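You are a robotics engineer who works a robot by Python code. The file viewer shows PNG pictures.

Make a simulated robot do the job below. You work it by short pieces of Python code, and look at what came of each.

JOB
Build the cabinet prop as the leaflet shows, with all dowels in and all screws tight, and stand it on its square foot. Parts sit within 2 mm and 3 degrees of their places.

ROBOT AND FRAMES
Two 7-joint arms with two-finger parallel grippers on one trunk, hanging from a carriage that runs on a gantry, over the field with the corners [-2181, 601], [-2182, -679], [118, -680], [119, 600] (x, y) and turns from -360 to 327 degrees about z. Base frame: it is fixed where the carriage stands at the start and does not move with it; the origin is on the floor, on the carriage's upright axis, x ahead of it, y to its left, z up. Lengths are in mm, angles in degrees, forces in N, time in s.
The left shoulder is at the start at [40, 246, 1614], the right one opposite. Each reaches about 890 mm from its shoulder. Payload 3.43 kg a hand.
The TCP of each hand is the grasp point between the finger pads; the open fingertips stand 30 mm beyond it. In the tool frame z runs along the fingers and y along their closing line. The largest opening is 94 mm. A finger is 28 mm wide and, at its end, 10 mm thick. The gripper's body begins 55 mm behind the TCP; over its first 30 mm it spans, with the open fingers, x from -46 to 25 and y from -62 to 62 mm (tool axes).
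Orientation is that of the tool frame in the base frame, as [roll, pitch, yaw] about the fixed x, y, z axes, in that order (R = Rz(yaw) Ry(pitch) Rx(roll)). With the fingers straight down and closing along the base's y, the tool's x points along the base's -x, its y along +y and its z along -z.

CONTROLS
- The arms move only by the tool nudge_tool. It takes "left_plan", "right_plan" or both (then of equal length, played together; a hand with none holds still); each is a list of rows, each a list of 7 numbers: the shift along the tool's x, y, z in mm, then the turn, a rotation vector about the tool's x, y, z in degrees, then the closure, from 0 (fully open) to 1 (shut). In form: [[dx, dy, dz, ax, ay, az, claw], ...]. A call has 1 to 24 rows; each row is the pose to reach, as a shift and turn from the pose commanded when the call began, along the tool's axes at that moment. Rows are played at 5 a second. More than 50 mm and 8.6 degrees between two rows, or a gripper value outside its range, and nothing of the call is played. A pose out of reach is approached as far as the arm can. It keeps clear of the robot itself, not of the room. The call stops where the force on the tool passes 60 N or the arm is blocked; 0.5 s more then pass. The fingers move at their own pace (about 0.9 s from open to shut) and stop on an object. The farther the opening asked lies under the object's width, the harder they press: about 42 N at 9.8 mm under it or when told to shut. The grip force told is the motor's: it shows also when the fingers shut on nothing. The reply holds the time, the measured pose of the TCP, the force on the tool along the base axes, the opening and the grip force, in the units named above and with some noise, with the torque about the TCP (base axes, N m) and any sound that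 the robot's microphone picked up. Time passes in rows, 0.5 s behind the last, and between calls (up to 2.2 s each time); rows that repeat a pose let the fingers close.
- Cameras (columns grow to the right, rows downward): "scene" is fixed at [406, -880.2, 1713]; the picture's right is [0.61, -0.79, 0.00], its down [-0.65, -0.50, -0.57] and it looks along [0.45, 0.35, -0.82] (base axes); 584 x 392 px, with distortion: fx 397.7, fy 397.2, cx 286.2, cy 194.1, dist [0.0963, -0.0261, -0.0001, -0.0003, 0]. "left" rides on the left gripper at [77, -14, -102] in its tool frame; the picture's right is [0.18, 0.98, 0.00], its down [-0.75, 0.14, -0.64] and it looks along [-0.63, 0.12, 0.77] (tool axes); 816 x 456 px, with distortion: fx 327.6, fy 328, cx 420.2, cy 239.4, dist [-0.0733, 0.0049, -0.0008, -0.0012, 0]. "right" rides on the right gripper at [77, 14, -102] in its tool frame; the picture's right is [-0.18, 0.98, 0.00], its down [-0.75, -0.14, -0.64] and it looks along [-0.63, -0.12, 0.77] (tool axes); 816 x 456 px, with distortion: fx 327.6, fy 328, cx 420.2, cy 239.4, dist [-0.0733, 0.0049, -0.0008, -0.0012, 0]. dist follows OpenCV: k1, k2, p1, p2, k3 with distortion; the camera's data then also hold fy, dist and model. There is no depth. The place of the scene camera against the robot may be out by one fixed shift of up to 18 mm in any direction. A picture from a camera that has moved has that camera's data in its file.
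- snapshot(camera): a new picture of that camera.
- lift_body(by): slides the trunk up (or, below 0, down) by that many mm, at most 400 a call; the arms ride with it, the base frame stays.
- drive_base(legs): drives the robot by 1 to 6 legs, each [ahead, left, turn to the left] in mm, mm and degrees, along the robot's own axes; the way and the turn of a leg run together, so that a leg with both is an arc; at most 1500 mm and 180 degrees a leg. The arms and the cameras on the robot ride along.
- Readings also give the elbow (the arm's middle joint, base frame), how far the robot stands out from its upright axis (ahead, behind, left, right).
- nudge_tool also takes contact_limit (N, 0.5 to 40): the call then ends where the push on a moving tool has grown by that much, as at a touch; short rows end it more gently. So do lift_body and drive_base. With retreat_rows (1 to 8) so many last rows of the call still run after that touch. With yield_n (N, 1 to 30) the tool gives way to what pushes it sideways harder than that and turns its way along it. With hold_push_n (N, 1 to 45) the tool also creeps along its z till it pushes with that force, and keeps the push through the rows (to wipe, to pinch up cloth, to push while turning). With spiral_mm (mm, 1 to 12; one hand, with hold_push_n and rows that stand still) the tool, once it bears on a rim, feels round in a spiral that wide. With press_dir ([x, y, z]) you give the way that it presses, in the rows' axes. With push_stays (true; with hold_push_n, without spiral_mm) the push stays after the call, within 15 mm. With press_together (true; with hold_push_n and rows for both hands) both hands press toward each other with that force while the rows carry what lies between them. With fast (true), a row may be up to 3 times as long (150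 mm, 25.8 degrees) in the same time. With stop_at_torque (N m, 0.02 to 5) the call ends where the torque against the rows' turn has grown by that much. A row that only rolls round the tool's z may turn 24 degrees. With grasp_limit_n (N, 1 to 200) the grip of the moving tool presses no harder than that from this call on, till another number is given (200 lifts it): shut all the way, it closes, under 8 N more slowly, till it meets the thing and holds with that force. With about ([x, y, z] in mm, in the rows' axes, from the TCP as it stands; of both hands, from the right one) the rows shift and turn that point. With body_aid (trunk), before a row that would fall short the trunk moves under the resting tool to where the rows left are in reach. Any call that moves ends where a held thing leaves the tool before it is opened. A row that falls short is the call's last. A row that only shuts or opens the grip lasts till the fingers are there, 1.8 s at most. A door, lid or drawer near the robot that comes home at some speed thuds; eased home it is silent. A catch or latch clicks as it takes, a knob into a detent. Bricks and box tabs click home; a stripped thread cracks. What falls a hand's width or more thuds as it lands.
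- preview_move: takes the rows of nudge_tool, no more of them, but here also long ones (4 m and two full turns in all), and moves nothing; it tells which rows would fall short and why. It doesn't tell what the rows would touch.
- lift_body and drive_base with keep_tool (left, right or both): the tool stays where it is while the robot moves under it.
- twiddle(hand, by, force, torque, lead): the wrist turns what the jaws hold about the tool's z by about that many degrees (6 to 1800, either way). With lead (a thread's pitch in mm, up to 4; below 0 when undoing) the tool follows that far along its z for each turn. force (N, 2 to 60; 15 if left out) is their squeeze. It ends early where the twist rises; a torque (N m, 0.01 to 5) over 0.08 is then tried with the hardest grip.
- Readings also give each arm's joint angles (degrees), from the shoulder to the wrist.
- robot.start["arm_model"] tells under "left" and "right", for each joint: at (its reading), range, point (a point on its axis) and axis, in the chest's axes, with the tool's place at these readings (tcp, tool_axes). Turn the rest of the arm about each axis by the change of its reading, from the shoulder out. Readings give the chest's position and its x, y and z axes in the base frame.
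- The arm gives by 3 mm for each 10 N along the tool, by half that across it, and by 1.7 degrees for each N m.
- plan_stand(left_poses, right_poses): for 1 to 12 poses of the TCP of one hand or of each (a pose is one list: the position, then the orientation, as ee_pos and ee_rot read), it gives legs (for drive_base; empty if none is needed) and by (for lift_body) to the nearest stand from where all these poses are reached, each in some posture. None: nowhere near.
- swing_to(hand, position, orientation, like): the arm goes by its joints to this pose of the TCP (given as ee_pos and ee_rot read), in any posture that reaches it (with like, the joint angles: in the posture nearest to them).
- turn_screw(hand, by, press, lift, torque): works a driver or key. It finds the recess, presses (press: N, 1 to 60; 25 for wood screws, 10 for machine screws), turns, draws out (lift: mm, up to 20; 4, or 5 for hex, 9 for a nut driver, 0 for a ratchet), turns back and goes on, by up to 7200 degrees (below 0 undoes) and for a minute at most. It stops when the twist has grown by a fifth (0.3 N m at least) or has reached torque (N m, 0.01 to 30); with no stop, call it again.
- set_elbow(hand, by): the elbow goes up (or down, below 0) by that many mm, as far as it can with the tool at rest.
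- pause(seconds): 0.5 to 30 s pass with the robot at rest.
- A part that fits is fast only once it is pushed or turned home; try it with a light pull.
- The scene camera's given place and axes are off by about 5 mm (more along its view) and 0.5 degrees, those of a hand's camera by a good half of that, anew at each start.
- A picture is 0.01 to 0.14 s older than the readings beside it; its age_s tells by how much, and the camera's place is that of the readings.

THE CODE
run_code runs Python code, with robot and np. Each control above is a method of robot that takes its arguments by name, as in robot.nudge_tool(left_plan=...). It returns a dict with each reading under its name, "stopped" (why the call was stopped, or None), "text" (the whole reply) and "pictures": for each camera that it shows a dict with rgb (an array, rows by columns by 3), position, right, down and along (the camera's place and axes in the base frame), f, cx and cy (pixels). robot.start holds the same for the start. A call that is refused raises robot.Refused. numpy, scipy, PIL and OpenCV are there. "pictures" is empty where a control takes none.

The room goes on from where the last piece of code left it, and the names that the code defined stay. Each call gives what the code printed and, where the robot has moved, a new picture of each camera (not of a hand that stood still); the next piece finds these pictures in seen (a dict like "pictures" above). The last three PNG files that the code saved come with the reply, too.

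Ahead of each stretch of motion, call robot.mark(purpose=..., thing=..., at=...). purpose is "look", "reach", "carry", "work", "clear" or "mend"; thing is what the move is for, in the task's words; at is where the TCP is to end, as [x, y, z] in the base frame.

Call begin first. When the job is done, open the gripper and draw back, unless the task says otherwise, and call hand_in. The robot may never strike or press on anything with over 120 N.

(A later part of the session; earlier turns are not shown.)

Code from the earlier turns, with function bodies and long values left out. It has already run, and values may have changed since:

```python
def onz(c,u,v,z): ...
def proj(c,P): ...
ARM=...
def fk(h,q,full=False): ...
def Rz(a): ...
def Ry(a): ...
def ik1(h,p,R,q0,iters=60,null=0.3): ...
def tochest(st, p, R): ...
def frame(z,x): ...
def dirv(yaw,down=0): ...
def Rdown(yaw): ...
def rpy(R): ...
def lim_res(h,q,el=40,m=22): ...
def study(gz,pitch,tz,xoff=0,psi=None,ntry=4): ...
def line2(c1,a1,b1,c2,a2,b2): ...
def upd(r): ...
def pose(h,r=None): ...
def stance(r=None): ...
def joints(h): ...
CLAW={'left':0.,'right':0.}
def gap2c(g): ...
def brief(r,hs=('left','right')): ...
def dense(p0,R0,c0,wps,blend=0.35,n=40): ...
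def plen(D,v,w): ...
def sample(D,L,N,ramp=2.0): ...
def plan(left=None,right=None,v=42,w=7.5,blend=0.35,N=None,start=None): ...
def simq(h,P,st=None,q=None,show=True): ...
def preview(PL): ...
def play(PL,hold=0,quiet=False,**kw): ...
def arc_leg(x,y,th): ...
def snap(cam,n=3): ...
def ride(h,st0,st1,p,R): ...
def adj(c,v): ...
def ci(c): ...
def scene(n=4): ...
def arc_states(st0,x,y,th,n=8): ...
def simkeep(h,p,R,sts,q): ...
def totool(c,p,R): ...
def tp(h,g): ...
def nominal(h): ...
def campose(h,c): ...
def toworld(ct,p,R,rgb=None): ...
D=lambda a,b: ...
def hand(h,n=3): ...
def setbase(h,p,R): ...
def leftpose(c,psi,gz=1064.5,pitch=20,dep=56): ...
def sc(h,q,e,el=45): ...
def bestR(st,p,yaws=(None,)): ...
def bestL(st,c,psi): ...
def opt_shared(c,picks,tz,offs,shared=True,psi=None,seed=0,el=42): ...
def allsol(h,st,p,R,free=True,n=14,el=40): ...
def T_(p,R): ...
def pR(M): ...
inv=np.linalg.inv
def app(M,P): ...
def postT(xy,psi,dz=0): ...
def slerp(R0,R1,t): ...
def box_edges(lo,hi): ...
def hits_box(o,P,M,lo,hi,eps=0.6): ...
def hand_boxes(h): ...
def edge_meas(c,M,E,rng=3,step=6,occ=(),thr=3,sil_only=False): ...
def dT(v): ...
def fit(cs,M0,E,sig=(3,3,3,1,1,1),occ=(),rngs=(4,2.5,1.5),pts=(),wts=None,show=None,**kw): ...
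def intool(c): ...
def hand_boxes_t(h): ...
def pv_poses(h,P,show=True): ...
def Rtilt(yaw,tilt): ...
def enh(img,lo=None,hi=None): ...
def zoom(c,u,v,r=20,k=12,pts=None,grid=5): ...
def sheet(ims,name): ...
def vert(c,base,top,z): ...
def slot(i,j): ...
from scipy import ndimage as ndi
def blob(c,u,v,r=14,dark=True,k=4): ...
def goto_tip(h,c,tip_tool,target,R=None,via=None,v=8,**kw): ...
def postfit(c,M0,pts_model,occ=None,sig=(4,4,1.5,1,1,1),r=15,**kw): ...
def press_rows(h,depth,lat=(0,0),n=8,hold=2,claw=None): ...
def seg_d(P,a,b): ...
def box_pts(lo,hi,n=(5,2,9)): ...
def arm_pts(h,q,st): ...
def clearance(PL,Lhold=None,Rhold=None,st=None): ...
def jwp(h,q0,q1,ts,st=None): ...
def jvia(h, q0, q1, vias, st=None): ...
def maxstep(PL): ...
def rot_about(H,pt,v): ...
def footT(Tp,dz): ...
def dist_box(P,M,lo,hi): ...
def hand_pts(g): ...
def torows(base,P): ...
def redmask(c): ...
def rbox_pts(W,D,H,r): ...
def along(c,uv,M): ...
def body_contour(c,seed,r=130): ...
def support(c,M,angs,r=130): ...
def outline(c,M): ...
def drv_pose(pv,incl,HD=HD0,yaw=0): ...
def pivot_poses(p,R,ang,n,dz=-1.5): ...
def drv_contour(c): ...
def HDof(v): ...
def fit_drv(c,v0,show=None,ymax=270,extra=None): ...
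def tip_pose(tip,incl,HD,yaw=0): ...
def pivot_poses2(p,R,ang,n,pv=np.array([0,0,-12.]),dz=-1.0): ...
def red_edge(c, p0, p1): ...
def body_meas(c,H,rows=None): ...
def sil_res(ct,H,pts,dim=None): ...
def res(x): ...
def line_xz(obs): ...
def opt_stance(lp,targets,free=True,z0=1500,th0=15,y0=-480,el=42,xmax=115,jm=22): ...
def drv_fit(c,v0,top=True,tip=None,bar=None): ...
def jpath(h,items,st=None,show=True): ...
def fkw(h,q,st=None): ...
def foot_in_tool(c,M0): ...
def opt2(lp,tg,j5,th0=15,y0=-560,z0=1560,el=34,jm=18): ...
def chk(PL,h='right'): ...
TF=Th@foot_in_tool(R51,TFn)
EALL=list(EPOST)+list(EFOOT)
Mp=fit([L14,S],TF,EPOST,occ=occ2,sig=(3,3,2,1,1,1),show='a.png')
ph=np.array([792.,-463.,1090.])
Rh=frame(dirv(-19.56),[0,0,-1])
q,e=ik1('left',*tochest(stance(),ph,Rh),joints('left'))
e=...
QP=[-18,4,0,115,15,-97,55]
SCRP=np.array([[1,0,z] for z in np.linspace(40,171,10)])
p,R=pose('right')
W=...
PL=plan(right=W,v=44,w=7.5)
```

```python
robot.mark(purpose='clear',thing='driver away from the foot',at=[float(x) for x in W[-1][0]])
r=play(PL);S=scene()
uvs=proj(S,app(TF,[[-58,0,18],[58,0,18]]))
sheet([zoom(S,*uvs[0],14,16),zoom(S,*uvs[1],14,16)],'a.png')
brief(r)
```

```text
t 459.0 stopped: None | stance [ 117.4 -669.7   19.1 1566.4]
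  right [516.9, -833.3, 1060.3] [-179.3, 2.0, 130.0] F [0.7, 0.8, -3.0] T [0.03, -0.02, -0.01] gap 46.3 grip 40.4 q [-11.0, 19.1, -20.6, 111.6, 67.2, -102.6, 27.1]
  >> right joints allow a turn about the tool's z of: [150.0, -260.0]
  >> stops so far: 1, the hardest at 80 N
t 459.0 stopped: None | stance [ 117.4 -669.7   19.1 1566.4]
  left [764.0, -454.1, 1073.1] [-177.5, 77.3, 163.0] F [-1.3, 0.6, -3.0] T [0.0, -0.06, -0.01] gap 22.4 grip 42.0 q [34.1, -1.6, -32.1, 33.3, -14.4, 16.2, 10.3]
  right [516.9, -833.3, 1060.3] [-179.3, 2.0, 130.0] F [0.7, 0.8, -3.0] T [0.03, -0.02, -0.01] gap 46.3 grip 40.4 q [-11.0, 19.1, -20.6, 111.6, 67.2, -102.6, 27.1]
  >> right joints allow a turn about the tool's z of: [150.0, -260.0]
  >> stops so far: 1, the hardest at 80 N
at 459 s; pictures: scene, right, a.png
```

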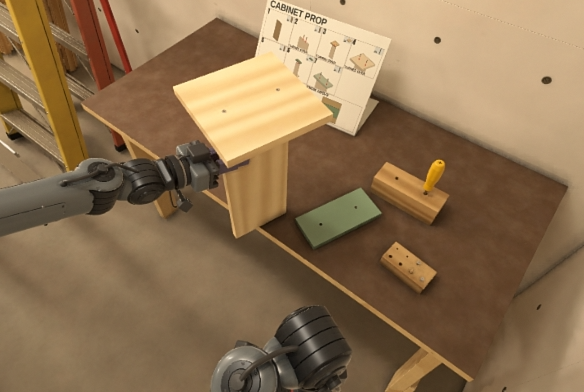

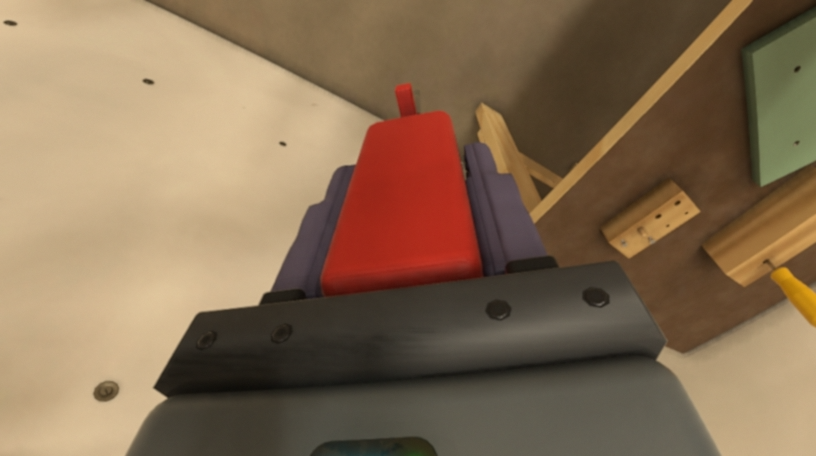

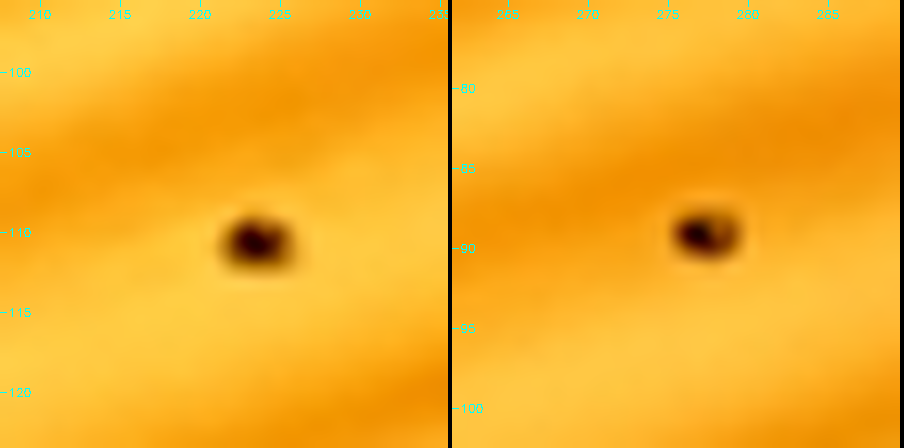

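```python
SITE2=np.array([925.,-335.]);PSI2=0.
def flip_path(p0,psi0,p1,psi1,n=26,up=25):
    out=[]
    for t in np.linspace(0,1,n+1)[1:]:
        s=t*t*(3-2*t);psi=psi0+(psi1-psi0)*s
        out.append((p0+(p1-p0)*s,frame(dirv(psi),[0,0,-1])@Rz(-180*s),1.))
    return out
for st in ((112,-600,-22,1566.4),(112,-580,-28,1566.4),(112,-560,-33,1566.4),(112,-600,-33,1566.4)):
    print(st)
    q=simkeep('left',*pose('left'),arc_states(stance(),*st[:3]),joints('left'))
    ph=np.array([785.,-461.,1064.]);Rh=frame(dirv(-19.56),[0,0,-1])
    q,e=ik1('left',*tochest(st,ph,Rh),q);print(' deep',q.round(),round(e,1))
    q=simq('left',flip_path(ph+[0,0,25],-19.56,np.array([*(SITE2-26*dirv(PSI2)[:2]),1110.]),PSI2),st=st,q=q)
```

```text
(112, -600, -22, 1566.4)
keep left err 0.0 min margins [ 58.  26. 119.  42.  71. 103. 150.] end q [-8. 20. -4. 82.  4.  3. 22.] max x 114
 deep [-1. 16. -5. 66.  8. 24. 20.] 0.0
left rows 26 err 0.0 min margins [63. 24. 87. 45. 51. 96. 25.] end q [ 26.   1.  60.  47. -33.  11. 147.]
(112, -580, -28, 1566.4)
keep left err 0.0 min margins [ 53.  27. 119.  43.  72. 103. 149.] end q [-13.  20.  -0.  85.   8.   2.  23.] max x 113
 deep [-6. 16. -1. 70. 12. 23. 21.] 0.0
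left rows 26 err 0.0 min margins [58. 22. 80. 53. 49. 97. 24.] end q [ 24.  -1.  67.  55. -35.   8. 147.]
(112, -560, -33, 1566.4)
keep left err 0.0 min margins [ 49.  27. 120.  43.  72. 103. 149.] end q [-17.  19.   2.  88.  11.   2.  23.] max x 112
 deep [-9. 16.  1. 73. 15. 22. 22.] 0.0
left rows 26 err 0.0 min margins [54. 21. 74. 57. 48. 97. 23.] end q [ 23.  -2.  73.  59. -36.   7. 147.]
(112, -600, -33, 1566.4)
keep left err 0.0 min margins [ 46.  28. 120.  44.  72. 103. 146.] end q [-20.  21.   6.  88.   9.   4.  26.] max x 113
 deep [-12.  18.   4.  73.  13.  24.  25.] 0.0
left rows 26 err 0.0 min margins [52. 25. 69. 55. 44. 96. 24.] end q [ 23.   2.  78.  57. -40.   5. 147.]
at 459 s; pictures: none, as the robot has not moved
```

```python
def flip_path(p0,psi0,p1,psi1,n=26):
    out=[]
    for t in np.linspace(0,1,n+1)[1:]:
        s=t*t*(3-2*t);psi=psi0+(psi1-psi0)*s
        out.append((p0+(p1-p0)*s,frame(dirv(psi),[0,0,-1])@Rz(180*s),1.))
    return out
for st in ((115,-600,-22,1566.4),(115,-580,-28,1566.4),(115,-600,-33,1566.4)):
    print(st)
    q=simkeep('left',*pose('left'),arc_states(stance(),*st[:3]),joints('left'))
    ph=np.array([785.,-461.,1064.]);Rh=frame(dirv(-19.56),[0,0,-1])
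    q,e=ik1('left',*tochest(st,ph,Rh),q);print(' deep',q.round(),round(e,1))
    q=simq('left',flip_path(ph+[0,0,25],-19.56,np.array([*(SITE2-26*dirv(PSI2)[:2]),1110.]),PSI2),st=st,q=q)
    pc=fk('left',q,True)[2];print(' elbow, wrist',(pc[[3,5]]@Rz(st[2]).T+[st[0],st[1],st[3]]).round().tolist())
print(arc_leg(115,-590,-28))
```

```text
(115, -600, -22, 1566.4)
keep left err 0.0 min margins [ 58.  27. 119.  42.  71. 103. 151.] end q [-8. 20. -4. 82.  5.  3. 21.] max x 115
 deep [-1. 16. -5. 67.  8. 24. 20.] 0.0
left rows 26 err 0.0 min margins [63. 41. 96. 42. 38. 96. 58.] end q [  23.   35.  -51.   44.   46.   -1. -114.]
 elbow, wrist [[434.0, -276.0, 1307.0], [709.0, -335.0, 1110.0]]
(115, -580, -28, 1566.4)
keep left err 0.0 min margins [ 52.  27. 119.  43.  72. 103. 149.] end q [-14.  20.  -0.  86.   8.   2.  23.] max x 115
 deep [-6. 16. -1. 70. 12. 23. 21.] 0.0
left rows 26 err 0.0 min margins [ 58.  41. 103.  49.  35.  97.  56.] end q [  15.   39.  -44.   51.   49.   -4. -116.]
 elbow, wrist [[442.0, -252.0, 1306.0], [709.0, -335.0, 1110.0]]
(115, -600, -33, 1566.4)
keep left err 0.0 min margins [ 46.  28. 120.  44.  72. 104. 146.] end q [-20.  21.   6.  88.   9.   4.  26.] max x 115
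 deep [-12.  18.   4.  73.  14.  24.  25.] 0.0
left rows 26 err 0.0 min margins [ 51.  42. 111.  52.  34.  96.  58.] end q [   6.   44.  -36.   54.   50.   -4. -114.]
 elbow, wrist [[446.0, -259.0, 1312.0], [709.0, -335.0, 1110.0]]
[-8.822952809313895, 81.5504153068835, -47.1]
at 459 s; pictures: none, as the robot has not moved
```

```python
robot.mark(purpose='carry',thing='post with foot (carriage turns for the turn-over)',at=[764,-454,1073])
r=upd(robot.drive_base(legs=[arc_leg(115,-590,-25)],keep_tool='left'));brief(r)
L15=hand('left');S=scene()
def asmfit(M0,cs,occ=None,show=None,sig=(4,4,2,1.5,1.5,1.5)):
    occ=(hand_boxes('left')+hand_boxes('right') if occ is None else occ)+[(M0,[-108,-108,2],[108,108,16]),(M0,[-78,-7,-418],[78,7,-2])]
    M=fit(cs,M0,EALL,occ=occ,sig=sig,show=show,rngs=(5,3,1.5));print('asm',M[:3,3].round(1),rpy(M[:3,:3]));return M
Mp=asmfit(Mp,[L15,S],show='a.png');print(app(Mp,[[-80,0,-420],[0,0,-420],[80,0,-420]]),app(inv(Mp),L15['tp']))
```

```text
t 466.1 stopped: None | stance [ 113.2 -590.5  -24.6 1565.6]
  left [764.2, -452.4, 1073.4] [-176.7, 76.8, 163.9] F [-1.4, 0.3, -2.9] T [-0.07, 0.05, -0.02] gap 22.4 grip 41.4 q [-10.4, 19.1, -1.1, 84.1, 4.8, 1.7, 21.3]
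  right [288.3, -988.0, 1060.7] [-179.2, 1.9, 86.1] F [0.4, 0.2, -2.1] T [-0.01, 0.01, -0.02] gap 46.3 grip 40.4 q [-11.0, 19.0, -20.4, 111.4, 67.1, -102.5, 26.9]
  >> stops so far: 1, the hardest at 80 N
fit d [-2.27  1.26  0.41 -0.23 -0.42  0.24] sd [0.16 0.13 0.24 0.04 0.06 0.03] [(76, 0.13), (131, 0.12)]
asm [ 817.2 -470.4 1181.8] [ -0.73   0.82 -19.32]
[[ 734.34 -446.96  763.06]
 [ 809.83 -473.42  761.92]
 [ 885.32 -499.88  760.78]] [[ -54.54   -0.   -109.09]]
at 466 s; pictures: scene, right, a.png
```

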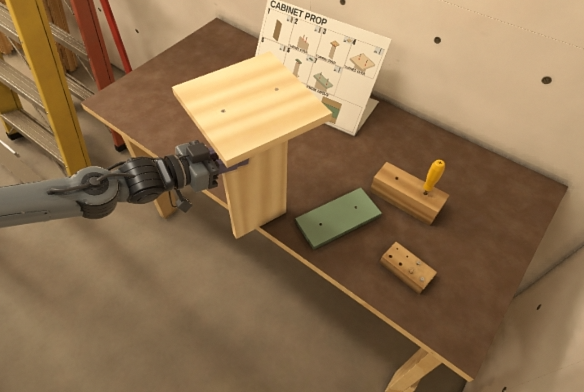

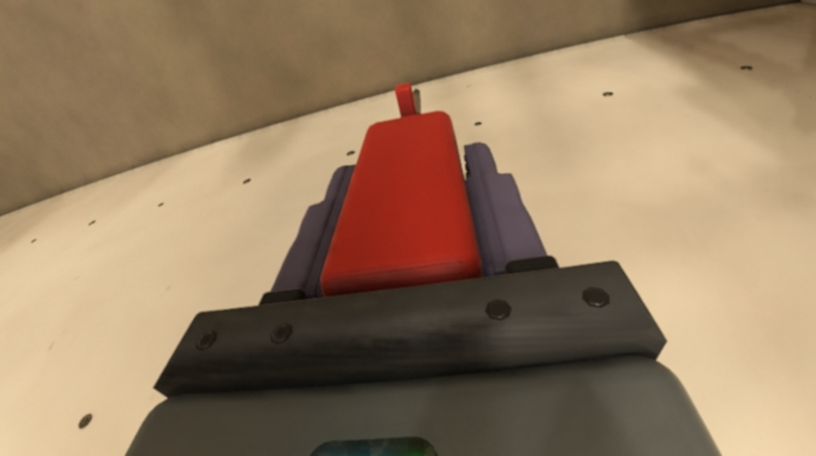

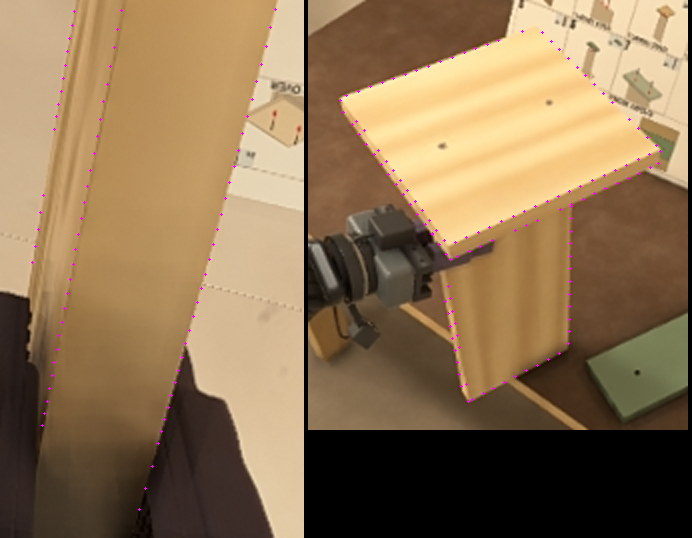

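```python
Tl=T_(L15['tp'],L15['tR']);Hl=inv(Tl)@Mp
corner=app(Mp,[80,0,-420])[0];Rf=Rz(-19.4)@Ry(-0.3)
Mflat=T_(corner-Rf@np.array([80,0,-420.])+[0,0,-0.4],Rf);pg,Rg=pR(Mflat@inv(Hl));print(pg-L15['tp'],rpy(Rg))
setbase('left',L15['tp'],L15['tR'])
robot.mark(purpose='carry',thing='post with foot, set flat for a deeper grip',at=[float(x) for x in pg])
r=play(plan(left=[(pg,Rg)],v=3,w=1),hold=2)
L16=hand('left');S=scene();Mp=asmfit(Mflat,[L16,S]);print(app(Mp,[[-80,0,-420],[0,0,-420],[80,0,-420]]),app(inv(Mp),L16['tp']))
```

```text
[-6.97 -1.53 -2.97] [179.93  78.02 160.57]
t 467.6 stopped: None | stance [ 113.5 -590.4  -24.6 1565.6]
  left [757.4, -454.2, 1072.3] [-179.2, 77.7, 161.1] F [1.4, -1.0, -6.5] T [0.1, -0.16, 0.01] gap 22.4 grip 41.7 q [-11.1, 18.8, -1.5, 84.1, 5.5, 3.2, 20.5]
  >> left joints allow a turn about the tool's z of: [240.0, -170.0]
  >> stops so far: 1, the hardest at 80 N
fit d [ 1.9   0.32  0.85 -0.17  0.3  -0.25] sd [0.13 0.12 0.17 0.04 0.05 0.03] [(80, 0.13), (121, 0.14)]
asm [ 809.7 -472.9 1180.8] [ -0.17   0.   -19.65]
[[ 733.9  -447.17  760.82]
 [ 809.24 -474.07  760.81]
 [ 884.58 -500.96  760.81]] [[ -54.53   -0.   -109.33]]
at 468 s; pictures: scene, left
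```

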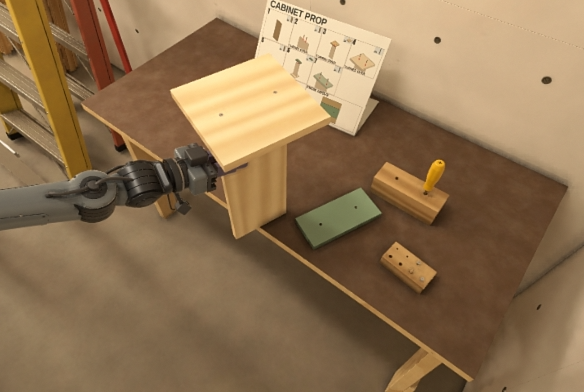

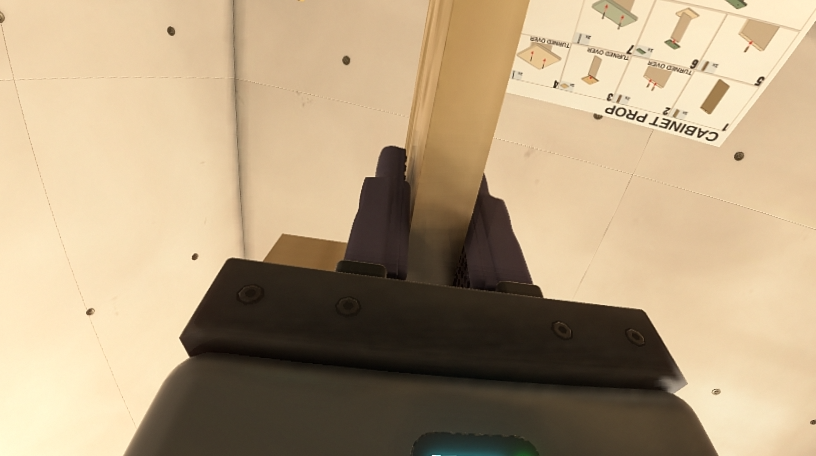

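```python
Mv=T_(Mp[:3,3],Rz(-19.6))
pg=app(Mv,[-27.5,0,-116])[0];Rg=frame(dirv(-19.6),[0,0,-1]);print(pg)
setbase('left',L16['tp']+[0,0,0.8],L16['tR'])
p0,R0_=pose('left');c29=gap2c(29.5)
robot.mark(purpose='reach',thing='post (deeper grip for turning it over)',at=[float(x) for x in pg])
CLAW['left']=c29
P=[(p0,R0_,c29)]*3+plan(left=[(pg,Rg,c29)],v=7,w=3)['left']
r=play({'left':P},hold=1)
L17=hand('left');S=scene();Mp=asmfit(Mp,[L17,S],show='a.png');print(app(Mp,[[-80,0,-420],[0,0,-420],[80,0,-420]]),app(inv(Mp),L17['tp']))
```

```text
[ 783.77 -463.69 1064.81]
t 470.9 stopped: None | stance [ 113.6 -590.4  -24.6 1565.6]
  left [782.1, -463.7, 1064.7] [74.2, 89.9, 55.0] F [0.1, -0.2, 1.2] T [-0.02, 0.01, -0.02] gap 29.3 grip 0.0 q [-3.2, 15.3, -2.4, 68.4, 9.0, 23.1, 18.7]
  >> left joints allow a turn about the tool's z of: [250.0, -250.0]
  >> stops so far: 1, the hardest at 80 N
fit d [-0.01 -1.28  0.31  0.17 -0.15  0.39] sd [0.12 0.11 0.17 0.04 0.04 0.03] [(76, 0.1), (119, 0.14)]
asm [ 809.2 -474.1 1181.1] [  0.01  -0.15 -19.25]
[[ 734.76 -448.06  760.92]
 [ 810.29 -474.45  761.13]
 [ 885.81 -500.83  761.34]] [[ -28.57    0.79 -117.05]]
at 471 s; pictures: scene, left, a.png
```

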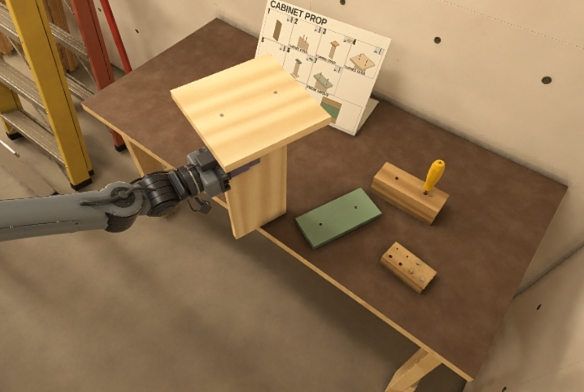

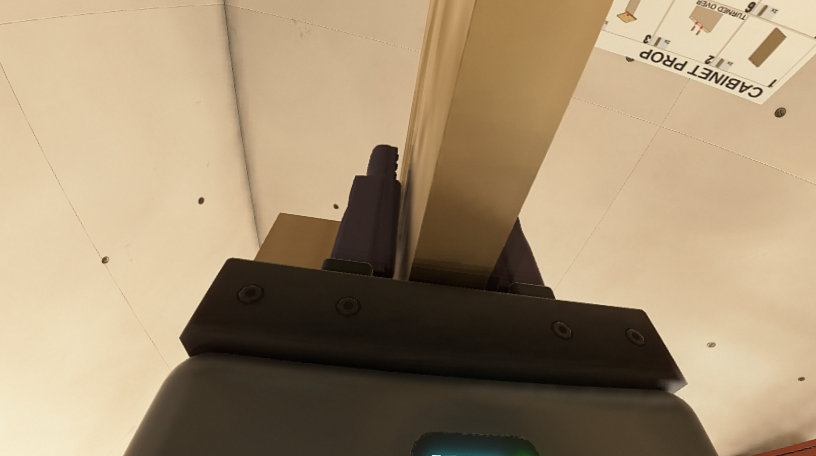

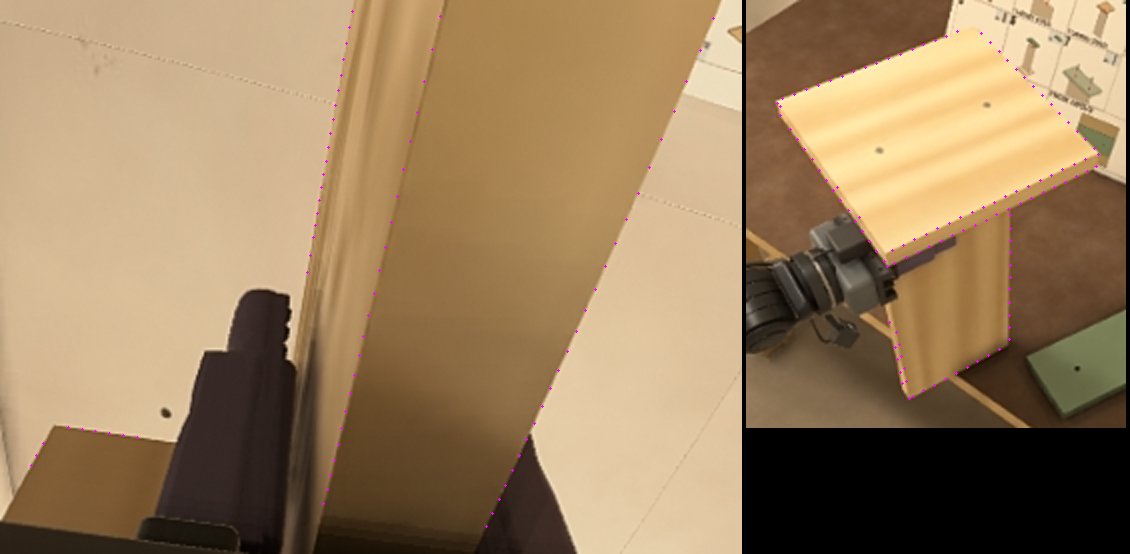

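```python
setbase('left',L17['tp'],L17['tR']);p0,R0_=pose('left');pg=p0+R0_@np.array([0,-0.7,2.5])
robot.mark(purpose='carry',thing='post with foot (turn upright)',at=[float(x) for x in pg+[0,0,28]])
P=[(pg,R0_,CLAW['left'])]+[(pg,R0_,1.)]*5
CLAW['left']=1.
P+=plan(left=[(pg+[0,0,28],R0_,1.)],v=7,start={'left':(pg,R0_)})['left']
r=play({'left':P},hold=2)
L18=hand('left');S=scene();Tl=T_(L18['tp'],L18['tR']);Mp=asmfit(T_([0,0,27],np.eye(3))@Mp,[L18,S],sig=(5,5,4,3,3,3));Hl=inv(Tl)@Mp;print(Hl,app(inv(Mp),L18['tp']))
print(app(Mp,[[-80,0,-420],[0,0,-420],[80,0,-420]]))
```

```text
t 475.1 stopped: None | stance [ 113.  -590.5  -24.6 1565.6]
  left [783.8, -464.1, 1091.3] [-62.0, 89.9, -81.1] F [-0.1, 0.0, -14.0] T [0.11, 0.3, -0.03] gap 22.3 grip 41.8 q [-5.2, 16.2, -1.8, 75.4, 8.7, 18.0, 18.8]
  >> left joints allow a turn about the tool's z of: [240.0, -200.0]
  >> stops so far: 1, the hardest at 80 N
fit d [0.2  0.58 0.45 0.01 0.12 0.07] sd [0.11 0.11 0.17 0.04 0.04 0.03] [(75, 0.1), (128, 0.18)]
asm [ 809.6 -473.6 1208.6] [  0.02  -0.03 -19.18]
[[  -0.     -0.     -1.   -117.16]
 [  -0.      1.     -0.      0.02]
 [   1.      0.     -0.     26.28]
 [   0.      0.      0.      1.  ]] [[ -26.28   -0.12 -117.15]]
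[[ 734.28 -447.29  788.54]
 [ 809.84 -473.57  788.58]
 [ 885.4  -499.86  788.61]]
at 475 s; pictures: scene, left
```

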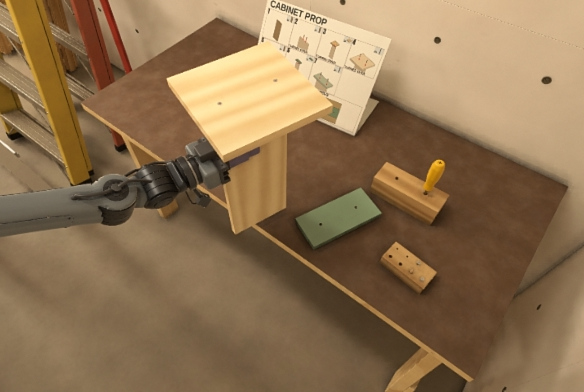

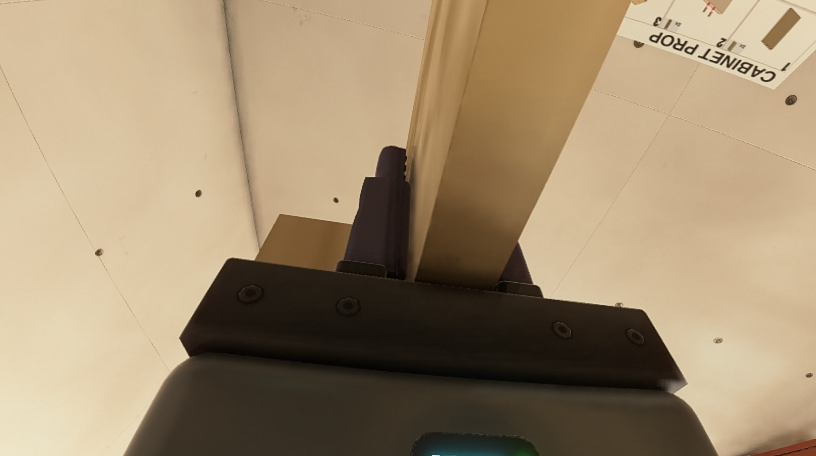

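```python
p0,R0_=pose('left');p1=np.array([*(SITE2-26.3*dirv(PSI2)[:2]),1088.])
W=[(p0+(p1-p0)*s,frame(dirv(-19.2*(1-s)),[0,0,-1])@Rz(180*s),1.) for s in np.linspace(0,1,9)[1:]]
PL=plan(left=W,N=24,blend=0.2);maxstep(PL);r=preview(PL)
ASMP=np.vstack([box_pts([-80,-9,-420],[80,9,0]),box_pts([-110,-110,0],[110,110,18],(3,3,2))])
print([int(app(T_(p,R)@Hl,ASMP)[:,2].min()) for p,R,c in PL['left']]);clearance(PL,Lhold=app(Hl,ASMP))
if 'every row is in reach' in r['text']:
    robot.mark(purpose='carry',thing='post with foot (turn upright)',at=[float(x) for x in p1])
    r=play(PL)
    L19=hand('left');S=scene();Tl=T_(L19['tp'],L19['tR']);Mp=asmfit(Tl@Hl,[L19,S],sig=(5,5,4,3,3,3),show='a.png');print(inv(Tl)@Mp,app(inv(Mp),L19['tp']))
```

```text
{'left': (np.float64(7.8), np.float64(8.2), 24)}
preview: every row is in reach
[788, 790, 798, 811, 831, 856, 885, 919, 956, 995, 997, 979, 961, 945, 932, 923, 917, 914, 915, 919, 927, 938, 948, 952]
clearance hand-hand, hand-arm [(490, 504), (483, 508), (476, 513), (474, 515), (475, 516), (478, 521), (486, 531), (498, 536), (514, 540), (533, 544), (550, 548), (555, 552), (552, 555), (552, 559), (556, 561), (562, 564), (572, 566), (585, 568), (602, 569), (621, 570), (642, 570), (660, 569), (665, 567), (666, 566)]
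t 480.4 stopped: None | stance [ 112.8 -590.6  -24.6 1565.6]
  left [899.7, -335.6, 1087.5] [30.7, -89.7, 149.0] F [-0.4, -0.3, -13.4] T [-0.02, 0.35, -0.01] gap 22.3 grip 41.2 q [22.9, 31.2, -46.5, 35.7, 46.9, 4.2, -113.2]
  >> left joints allow a turn about the tool's z of: [120.0, -360.0]
  >> stops so far: 1, the hardest at 80 N
fit d [ 1.14 -0.17  1.65  0.11  0.24 -0.1 ] sd [0.24 0.14 0.35 0.05 0.07 0.03] [(76, 0.13), (92, 0.33)]
asm [ 928.1 -335.7  970.1] [180.    -0.53  -0.17]
[[   0.     -0.     -1.   -118.8 ]
 [  -0.      1.     -0.     -0.14]
 [   1.      0.      0.     27.42]
 [   0.      0.      0.      1.  ]] [[ -26.92   -0.24 -118.92]]
at 480 s; pictures: scene, left, a.png
```

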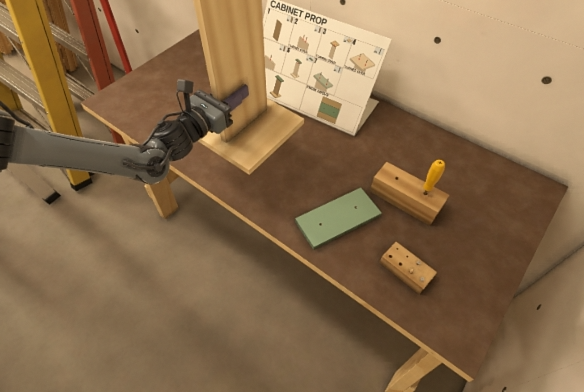

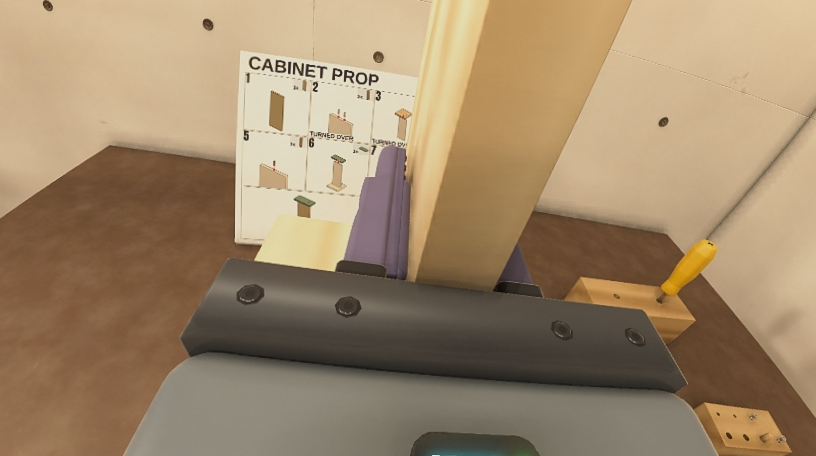

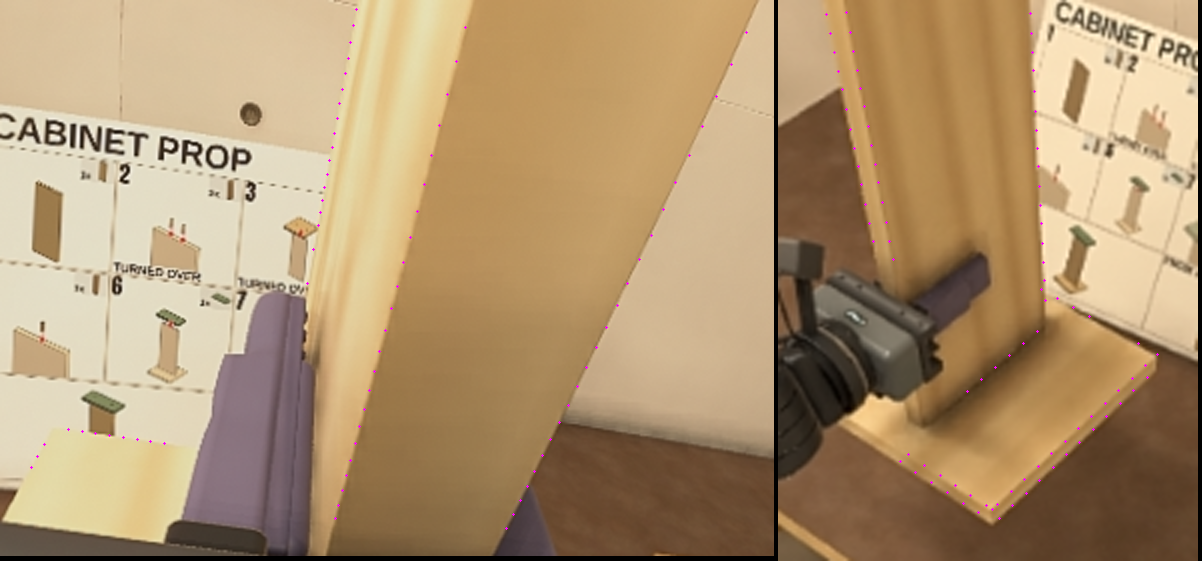

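```python
robot.mark(purpose='carry',thing='prop onto its square foot',at=[899.7,-335.6,895])
r=upd(robot.lift_body(by=-178));brief(r,('left',))
L20=hand('left');S=scene();Tl=T_(L20['tp'],L20['tR']);Mp=asmfit(Tl@Hl,[L20,S],sig=(5,5,4,3,3,3));
print(app(Mp,[[-110,-110,18],[110,-110,18],[110,110,18],[-110,110,18]]),app(Tl@Hl,[[-110,-110,18],[110,-110,18],[110,110,18],[-110,110,18]]))
```

```text
t 483.0 stopped: None | stance [ 112.5 -590.4  -24.6 1387.8]
  left [899.7, -335.9, 911.2] [-51.2, -89.7, -128.9] F [0.2, 0.6, -13.6] T [0.0, 0.37, 0.06] gap 22.3 grip 41.7 q [23.5, 31.5, -48.7, 35.2, 47.6, 3.1, -112.2]
  >> stops so far: 1, the hardest at 80 N
fit d [ 1.03  0.32  0.79 -0.08  0.21 -0.15] sd [0.21 0.12 0.25 0.04 0.06 0.03] [(75, 0.22), (112, 0.35)]
asm [ 927.6 -336.1  793.4] [-179.73   -0.38    0.01]
[[ 817.71 -226.04  775.2 ]
 [1037.7  -226.01  776.65]
 [1037.73 -446.01  775.63]
 [ 817.73 -446.03  774.18]] [[ 816.9  -225.41  776.55]
 [1036.89 -225.96  777.18]
 [1036.35 -445.95  775.86]
 [ 816.35 -445.4   775.22]]
at 483 s; pictures: scene, right, left
```

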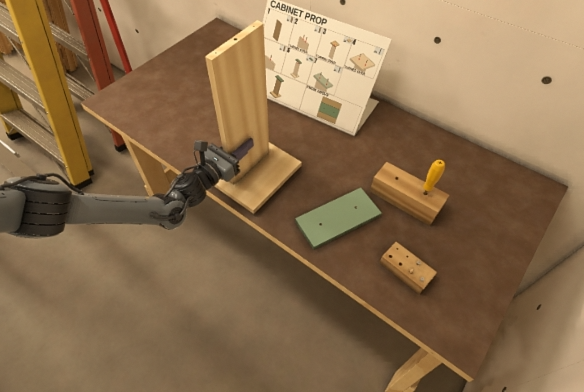

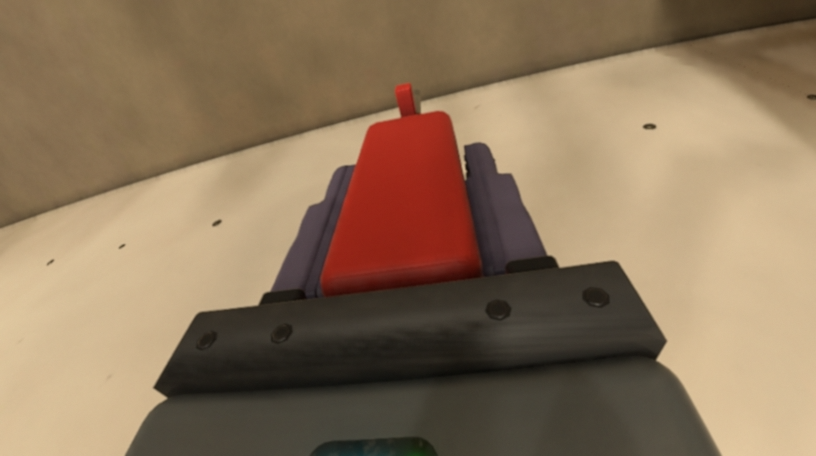

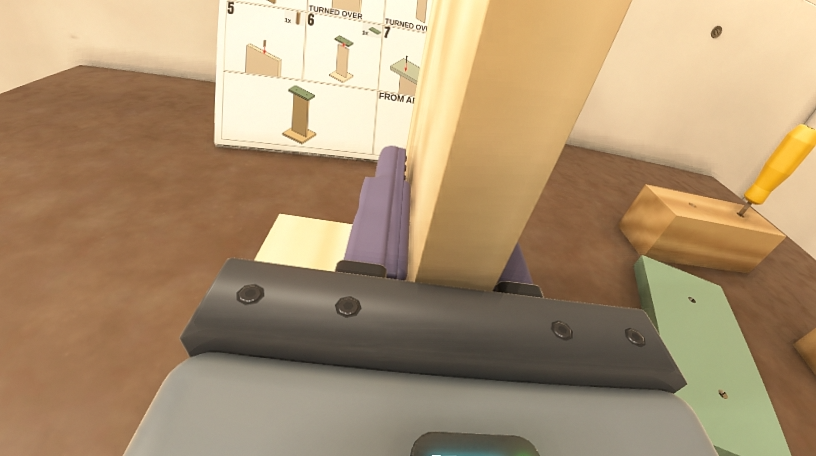

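```python
p0,R0_=pose('left')
P=[(p0+[0,0,-d],R0_,1.) for d in (4,8,11,13,14.5,16,17,18,19,20,21)]
r=play({'left':P},contact_limit=11)
r=upd(robot.pause(seconds=0.5));brief(r,('left',))
```

```text
t 485.4 stopped: stopped in row 9 (left hand): the force on the tool changed by as much as was asked; the commanded pose now lies on the row's line, as far along as the tool got | stance [ 112.7 -590.1  -24.6 1387.6]
  left [899.7, -334.5, 895.7] [-0.7, -89.5, -179.7] F [-1.8, 1.4, -8.8] T [0.16, -0.17, 0.29] gap 22.3 grip 41.7 q [26.8, 25.6, -46.4, 22.7, 47.7, 10.5, -110.1]
  >> left joints allow a turn about the tool's z of: [80.0, -360.0]
  >> stops so far: 1, the hardest at 80 N
  >> stopped in row 9 (left hand): the force on the tool changed by as much as was asked; the commanded pose now lies on the row's line, as far along as the tool got
t 486.0 stopped: None | stance [ 112.7 -590.1  -24.6 1387.7]
  left [899.2, -334.5, 895.7] [1.5, -89.4, 178.1] F [-1.2, 0.8, -7.0] T [0.14, 0.66, -0.27] gap 22.3 grip 42.4 q [26.8, 25.5, -46.3, 22.4, 47.8, 10.9, -110.0]
  >> stops so far: 1, the hardest at 80 N
at 486 s; pictures: scene, left
```

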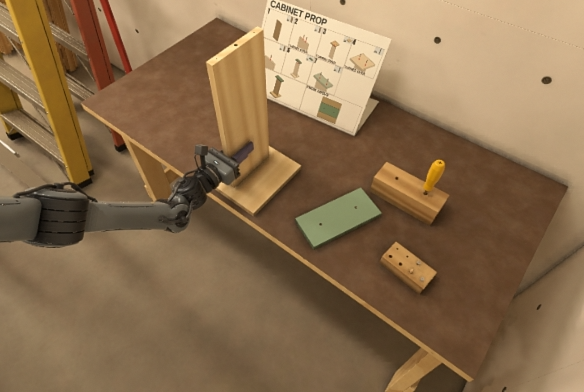

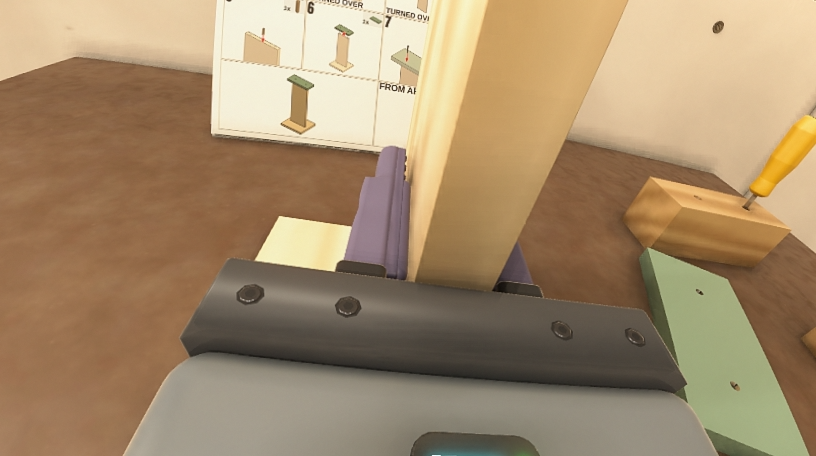

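```python
L21=hand('left');S=scene()
Tl=T_(L21['tp'],L21['tR']);PROP=asmfit(Tl@Hl,[L21,S],sig=(3,3,2,1,1,1))
EGR=box_edges([-110,-50,-18],[110,50,0])
TG=T_([955,-635,777.5],Rz(-22.8))
occ=hand_boxes('left')+[(T_(*pose('left')),[-50,-75,-200],[40,75,-50])]
TG=fit([S,L21],TG,EGR,occ=occ,sig=(5,5,.5,.1,.1,2),rngs=(6,3,1.5),show='a.png');print(TG[:3,3],rpy(TG[:3,:3]))
print(app(TG,[[-110,50,0],[110,50,0],[110,-50,0],[-110,-50,0]]))
ERK=box_edges([-35.5,-95,-71.5],[35.5,95,0]);TRK=T_([1127.5,-748,831],Rz(0))
TRK=fit([S,L21],TRK,ERK,occ=occ+[(TG,[-110,-50,-18],[110,50,0])],sig=(5,5,2,.1,.1,2),rngs=(6,3,1.5),show='b.png');print(TRK[:3,3],rpy(TRK[:3,:3]))
```

```text
fit d [-0.48 -0.01  1.23  0.06 -0.53 -0.1 ] sd [0.19 0.12 0.23 0.04 0.06 0.03] [(74, 0.09), (92, 0.17)]
asm [ 926.5 -334.7  777.7] [-179.94   -0.01   -0.29]
fit d [ 0.02 -0.74  0.09  0.02 -0.01 -0.21] sd [0.49 0.4  0.49 0.1  0.1  0.26] [(37, 0.14)]
[ 954.73 -635.69  777.59] [  0.02  -0.01 -23.01]
[[ 873.03 -546.67  777.58]
 [1075.52 -632.67  777.62]
 [1036.43 -724.71  777.59]
 [ 833.94 -638.71  777.56]]
fit d [ 2.28 -2.21 -1.67 -0.02  0.04  0.26] sd [0.26 0.29 0.15 0.06 0.09 0.11] [(52, 0.35), (75, 0.16)]
[1129.78 -750.21  829.33] [-0.02  0.04  0.26]
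at 486 s; pictures: a.png, b.png
```

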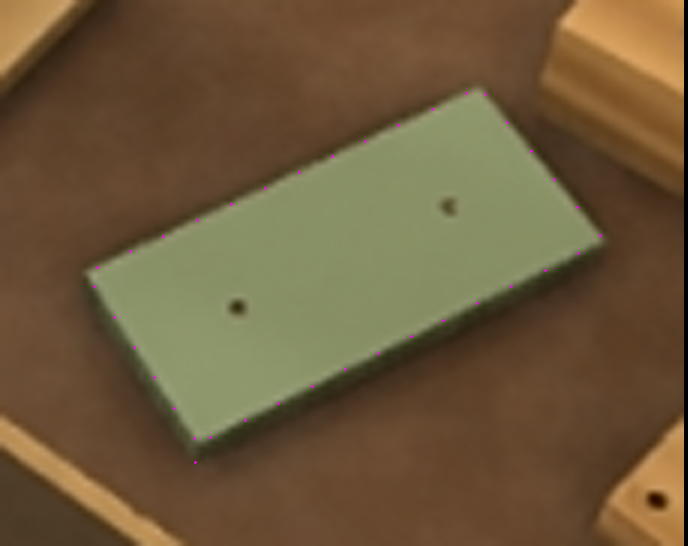

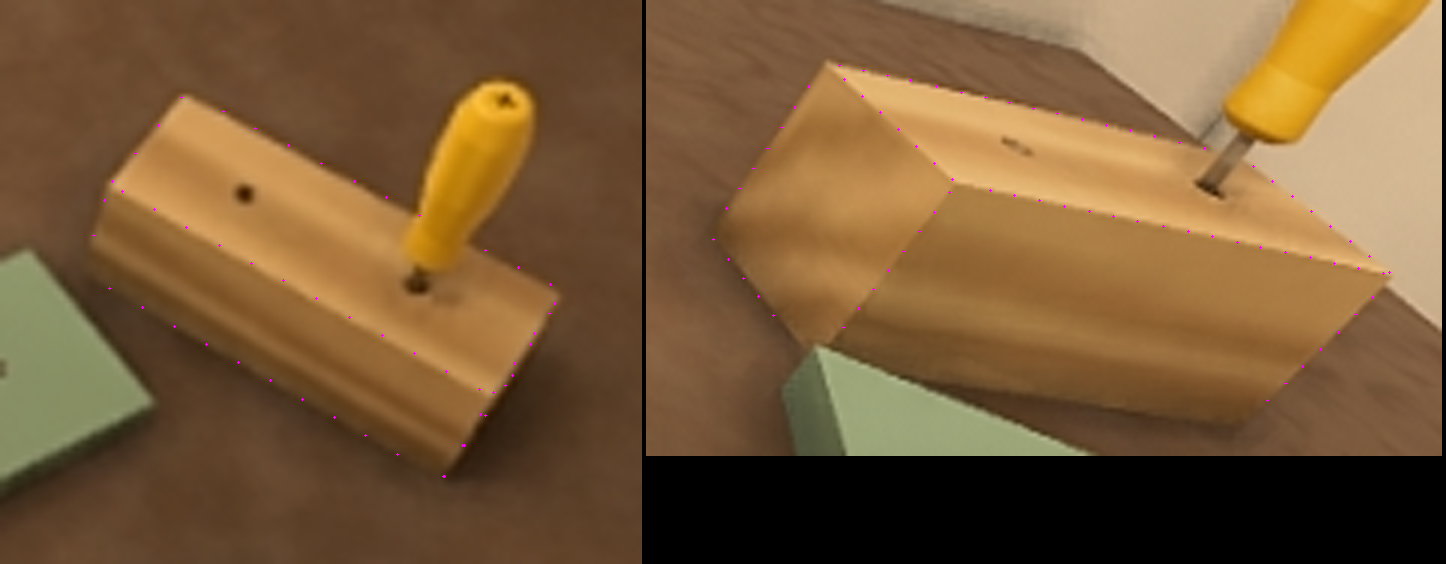

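```python
R52=hand('right')
print('wall foot',[onz(R52,u,v,0).round() for u,v in ((10,223),(200,146),(600,46),(800,20))])
gy=-23.0
def hookpose(tau,lat=-13,clear=3,depth=11,back=0):
    # camera on the far side; the near side face of the fingers touches the far top edge of the board
    R=frame(dirv(gy,90-tau),dirv(gy));t=np.radians(tau)
    corner=app(TG,[110+clear+depth*np.tan(t)-back,lat,-depth])[0]
    return corner-R@np.array([-14,0,30.5]),R
FP=lambda g:np.vstack([box_pts([-14,s*g/2,8],[14,s*(g/2+10),30.5],(3,2,4)) for s in(1,-1)]+[box_pts([-16,s*g/2,-55],[16,s*(g/2+19),10],(3,2,8)) for s in(1,-1)])
for tau in (15,25,35):
    p,R=hookpose(tau);X=app(T_(p,R),FP(24));print(tau,p.round(1),'rack',round(dist_box(X,TRK,[-35.5,-95,-71.5],[35.5,95,0]),1),'green',round(dist_box(X,TG,[-110,-50,-18],[110,50,0]),1),'low',X[:,2].min().round(1))
D3=slot(0,2);print(D3)
for st,tau in (((116,-676,-45,1170),35),((116,-676,-52,1200),30),((116,-676,-60,1230),25),((116,-676,-60,1230),30)):
    p,R=hookpose(tau);o=[]
    q,e=ik1('left',*tochest(st,p,R),[50,20,-30,35,30,-30,-130],iters=100);o.append((q.round().tolist(),round(e,1)))
    p2,R2=hookpose(tau,back=118);q,e=ik1('left',*tochest(st,p2,R2),q,iters=100);o.append((q.round().tolist(),round(e,1)))
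    for yw in (90,130):
        qq,e=ik1('left',*tochest(st,[D3[0],D3[1],828.3],Rdown(yw)),q,iters=100);o.append((qq.round().tolist(),round(e,1)))
    print(st,tau,*o,sep='\n  ')
```

```text
wall foot [array([-1668., -1238.,     0.]), array([ -526., -1190.,    -0.]), array([  734., -1207.,     0.]), array([ 1311., -1239.,     0.])]
15 [1061.6 -695.2  799.7] rack 3.6 green 4.0 low 766.6
25 [1058.2 -693.8  800.2] rack 3.6 green 3.1 low 766.6
35 [1055.2 -692.5  799.6] rack 3.5 green 2.5 low 766.6
[ 918.4  -871.18  795.7 ]
(116, -676, -45, 1170)
  35
  ([51.0, 38.0, -4.0, 28.0, -34.0, -41.0, -146.0], np.float64(0.0))
  ([17.0, 43.0, 12.0, 74.0, -54.0, -49.0, -117.0], np.float64(0.0))
  ([79.0, 20.0, -35.0, 3.0, -66.0, -49.0, -171.0], np.float64(35.9))
  ([66.0, 19.0, 5.0, 20.0, -32.0, -86.0, -171.0], np.float64(20.6))
(116, -676, -52, 1200)
  30
  ([48.0, 45.0, 2.0, 24.0, -37.0, -41.0, -146.0], np.float64(0.0))
  ([7.0, 48.0, 19.0, 72.0, -58.0, -45.0, -111.0], np.float64(0.0))
  ([75.0, 28.0, -35.0, 3.0, -67.0, -46.0, -171.0], np.float64(23.2))
  ([68.0, 27.0, 2.0, 10.0, -38.0, -77.0, -166.0], np.float64(0.0))
(116, -676, -60, 1230)
  25
  ([48.0, 52.0, 6.0, 10.0, -36.0, -38.0, -152.0], np.float64(0.0))
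  ([-11.0, 63.0, 15.0, 70.0, -55.0, -27.0, -94.0], np.float64(0.0))
  ([71.0, 38.0, -34.0, 3.0, -69.0, -42.0, -171.0], np.float64(11.3))
  ([65.0, 38.0, -5.0, 7.0, -57.0, -66.0, -148.0], np.float64(0.0))
(116, -676, -60, 1230)
  30
  ([31.0, 50.0, 15.0, 29.0, -39.0, -38.0, -143.0], np.float64(0.0))
  ([-9.0, 46.0, 35.0, 73.0, -54.0, -42.0, -115.0], np.float64(0.0))
  ([71.0, 39.0, -33.0, 4.0, -69.0, -44.0, -171.0], np.float64(22.4))
  ([64.0, 38.0, -4.0, 9.0, -57.0, -67.0, -148.0], np.float64(0.0))
at 486 s; pictures: none, as the robot has not moved
```

```python
gimg=ndi.gaussian_filter(np.asarray(R52['rgb'],float).mean(2),1.2)
for u in (20,100,200,300,350,500,600,700,790):
    v0=int(np.interp(u,[0,200,400,600,816],[226,158,100,50,20]));seg=gimg[max(v0-18,0):v0+18,u];v=max(v0-18,0)+np.argmax(np.diff(seg))+.5
    print(u,v,onz(R52,u,v,0).round())
for hd in (-60,-68,-75,-82):
  for z in (1100,1160,1220):
    st=(116,-676,hd,z);o=[]
    p,R=hookpose(28);q,e=ik1('left',*tochest(st,p,R),[40,50,0,35,-30,-40,-140],iters=100);o.append((q.round().astype(int).tolist(),int(e)))
    p2,R2=hookpose(28,back=118);q,e=ik1('left',*tochest(st,p2,R2),q,iters=100);o.append((q.round().astype(int).tolist(),int(e)))
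    qq,e=ik1('left',*tochest(st,[D3[0],D3[1],828.3],Rdown(175)),[60,40,0,35,-40,-75,-110],iters=100);o.append((qq.round().astype(int).tolist(),int(e)))
    print(hd,z,*o)
```

```text
20 221.5 [-1602. -1246.     0.]
100 194.5 [-1067. -1245.     0.]
200 162.5 [ -567. -1242.    -0.]
300 133.5 [ -176. -1242.     0.]
350 119.5 [   -3. -1241.     0.]
500 81.5 [  455. -1241.     0.]
600 58.5 [  736. -1240.     0.]
700 38.5 [ 1016. -1241.     0.]
790 22.5 [ 1281. -1241.     0.]
-60 1100 ([34, 55, 23, 42, -59, -56, -130], 0) ([-41, 76, 44, 84, -63, -19, -75], 0) ([55, 26, 38, 48, -51, -113, -117], 0)
-60 1160 ([32, 55, 14, 37, -52, -45, -131], 0) ([-24, 68, 28, 80, -59, -25, -85], 0) ([55, 33, 28, 32, -64, -97, -102], 0)
-60 1220 ([36, 53, 9, 26, -42, -38, -140], 0) ([-10, 52, 30, 73, -57, -38, -106], 0) ([53, 34, 17, 26, -54, -83, -108], 0)
-68 1100 ([13, 62, 40, 46, -65, -50, -122], 0) ([-46, 61, 62, 85, -71, -27, -84], 0) ([62, 42, 45, 23, -83, -114, -89], 13)
-68 1160 ([10, 62, 29, 42, -57, -37, -121], 0) ([-42, 58, 53, 82, -62, -27, -90], 0) ([42, 30, 48, 55, -49, -109, -122], 0)
-68 1220 ([14, 60, 21, 33, -48, -32, -128], 0) ([-28, 50, 47, 76, -57, -34, -105], 0) ([40, 36, 40, 40, -60, -94, -108], 0)
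-75 1100 ([-26, 70, 53, 49, -66, -26, -105], 0) ([-49, 51, 75, 85, -75, -30, -89], 0) ([59, 52, 50, 18, -83, -114, -90], 26)
-75 1160 ([-14, 64, 48, 44, -59, -31, -117], 0) ([-44, 47, 66, 82, -66, -31, -97], 0) ([31, 31, 54, 67, -28, -111, -142], 0)
-75 1220 ([-8, 63, 36, 36, -51, -25, -122], 0) ([-39, 44, 59, 77, -57, -32, -106], 0) ([31, 36, 57, 50, -60, -101, -114], 0)
-82 1100 ([-42, 64, 75, 49, -67, -28, -110], 0) ([-52, 43, 85, 84, -77, -31, -95], 0) ([53, 62, 58, 14, -83, -114, -92], 35)
-82 1160 ([-31, 60, 67, 44, -60, -31, -119], 0) ([-46, 39, 78, 81, -69, -34, -103], 0) ([24, 33, 65, 71, -25, -112, -148], 0)
-82 1220 ([-26, 61, 54, 36, -51, -22, -122], 0) ([-41, 36, 72, 75, -60, -34, -113], 0) ([24, 37, 70, 56, -58, -104, -120], 0)
at 486 s; pictures: none, as the robot has not moved
```

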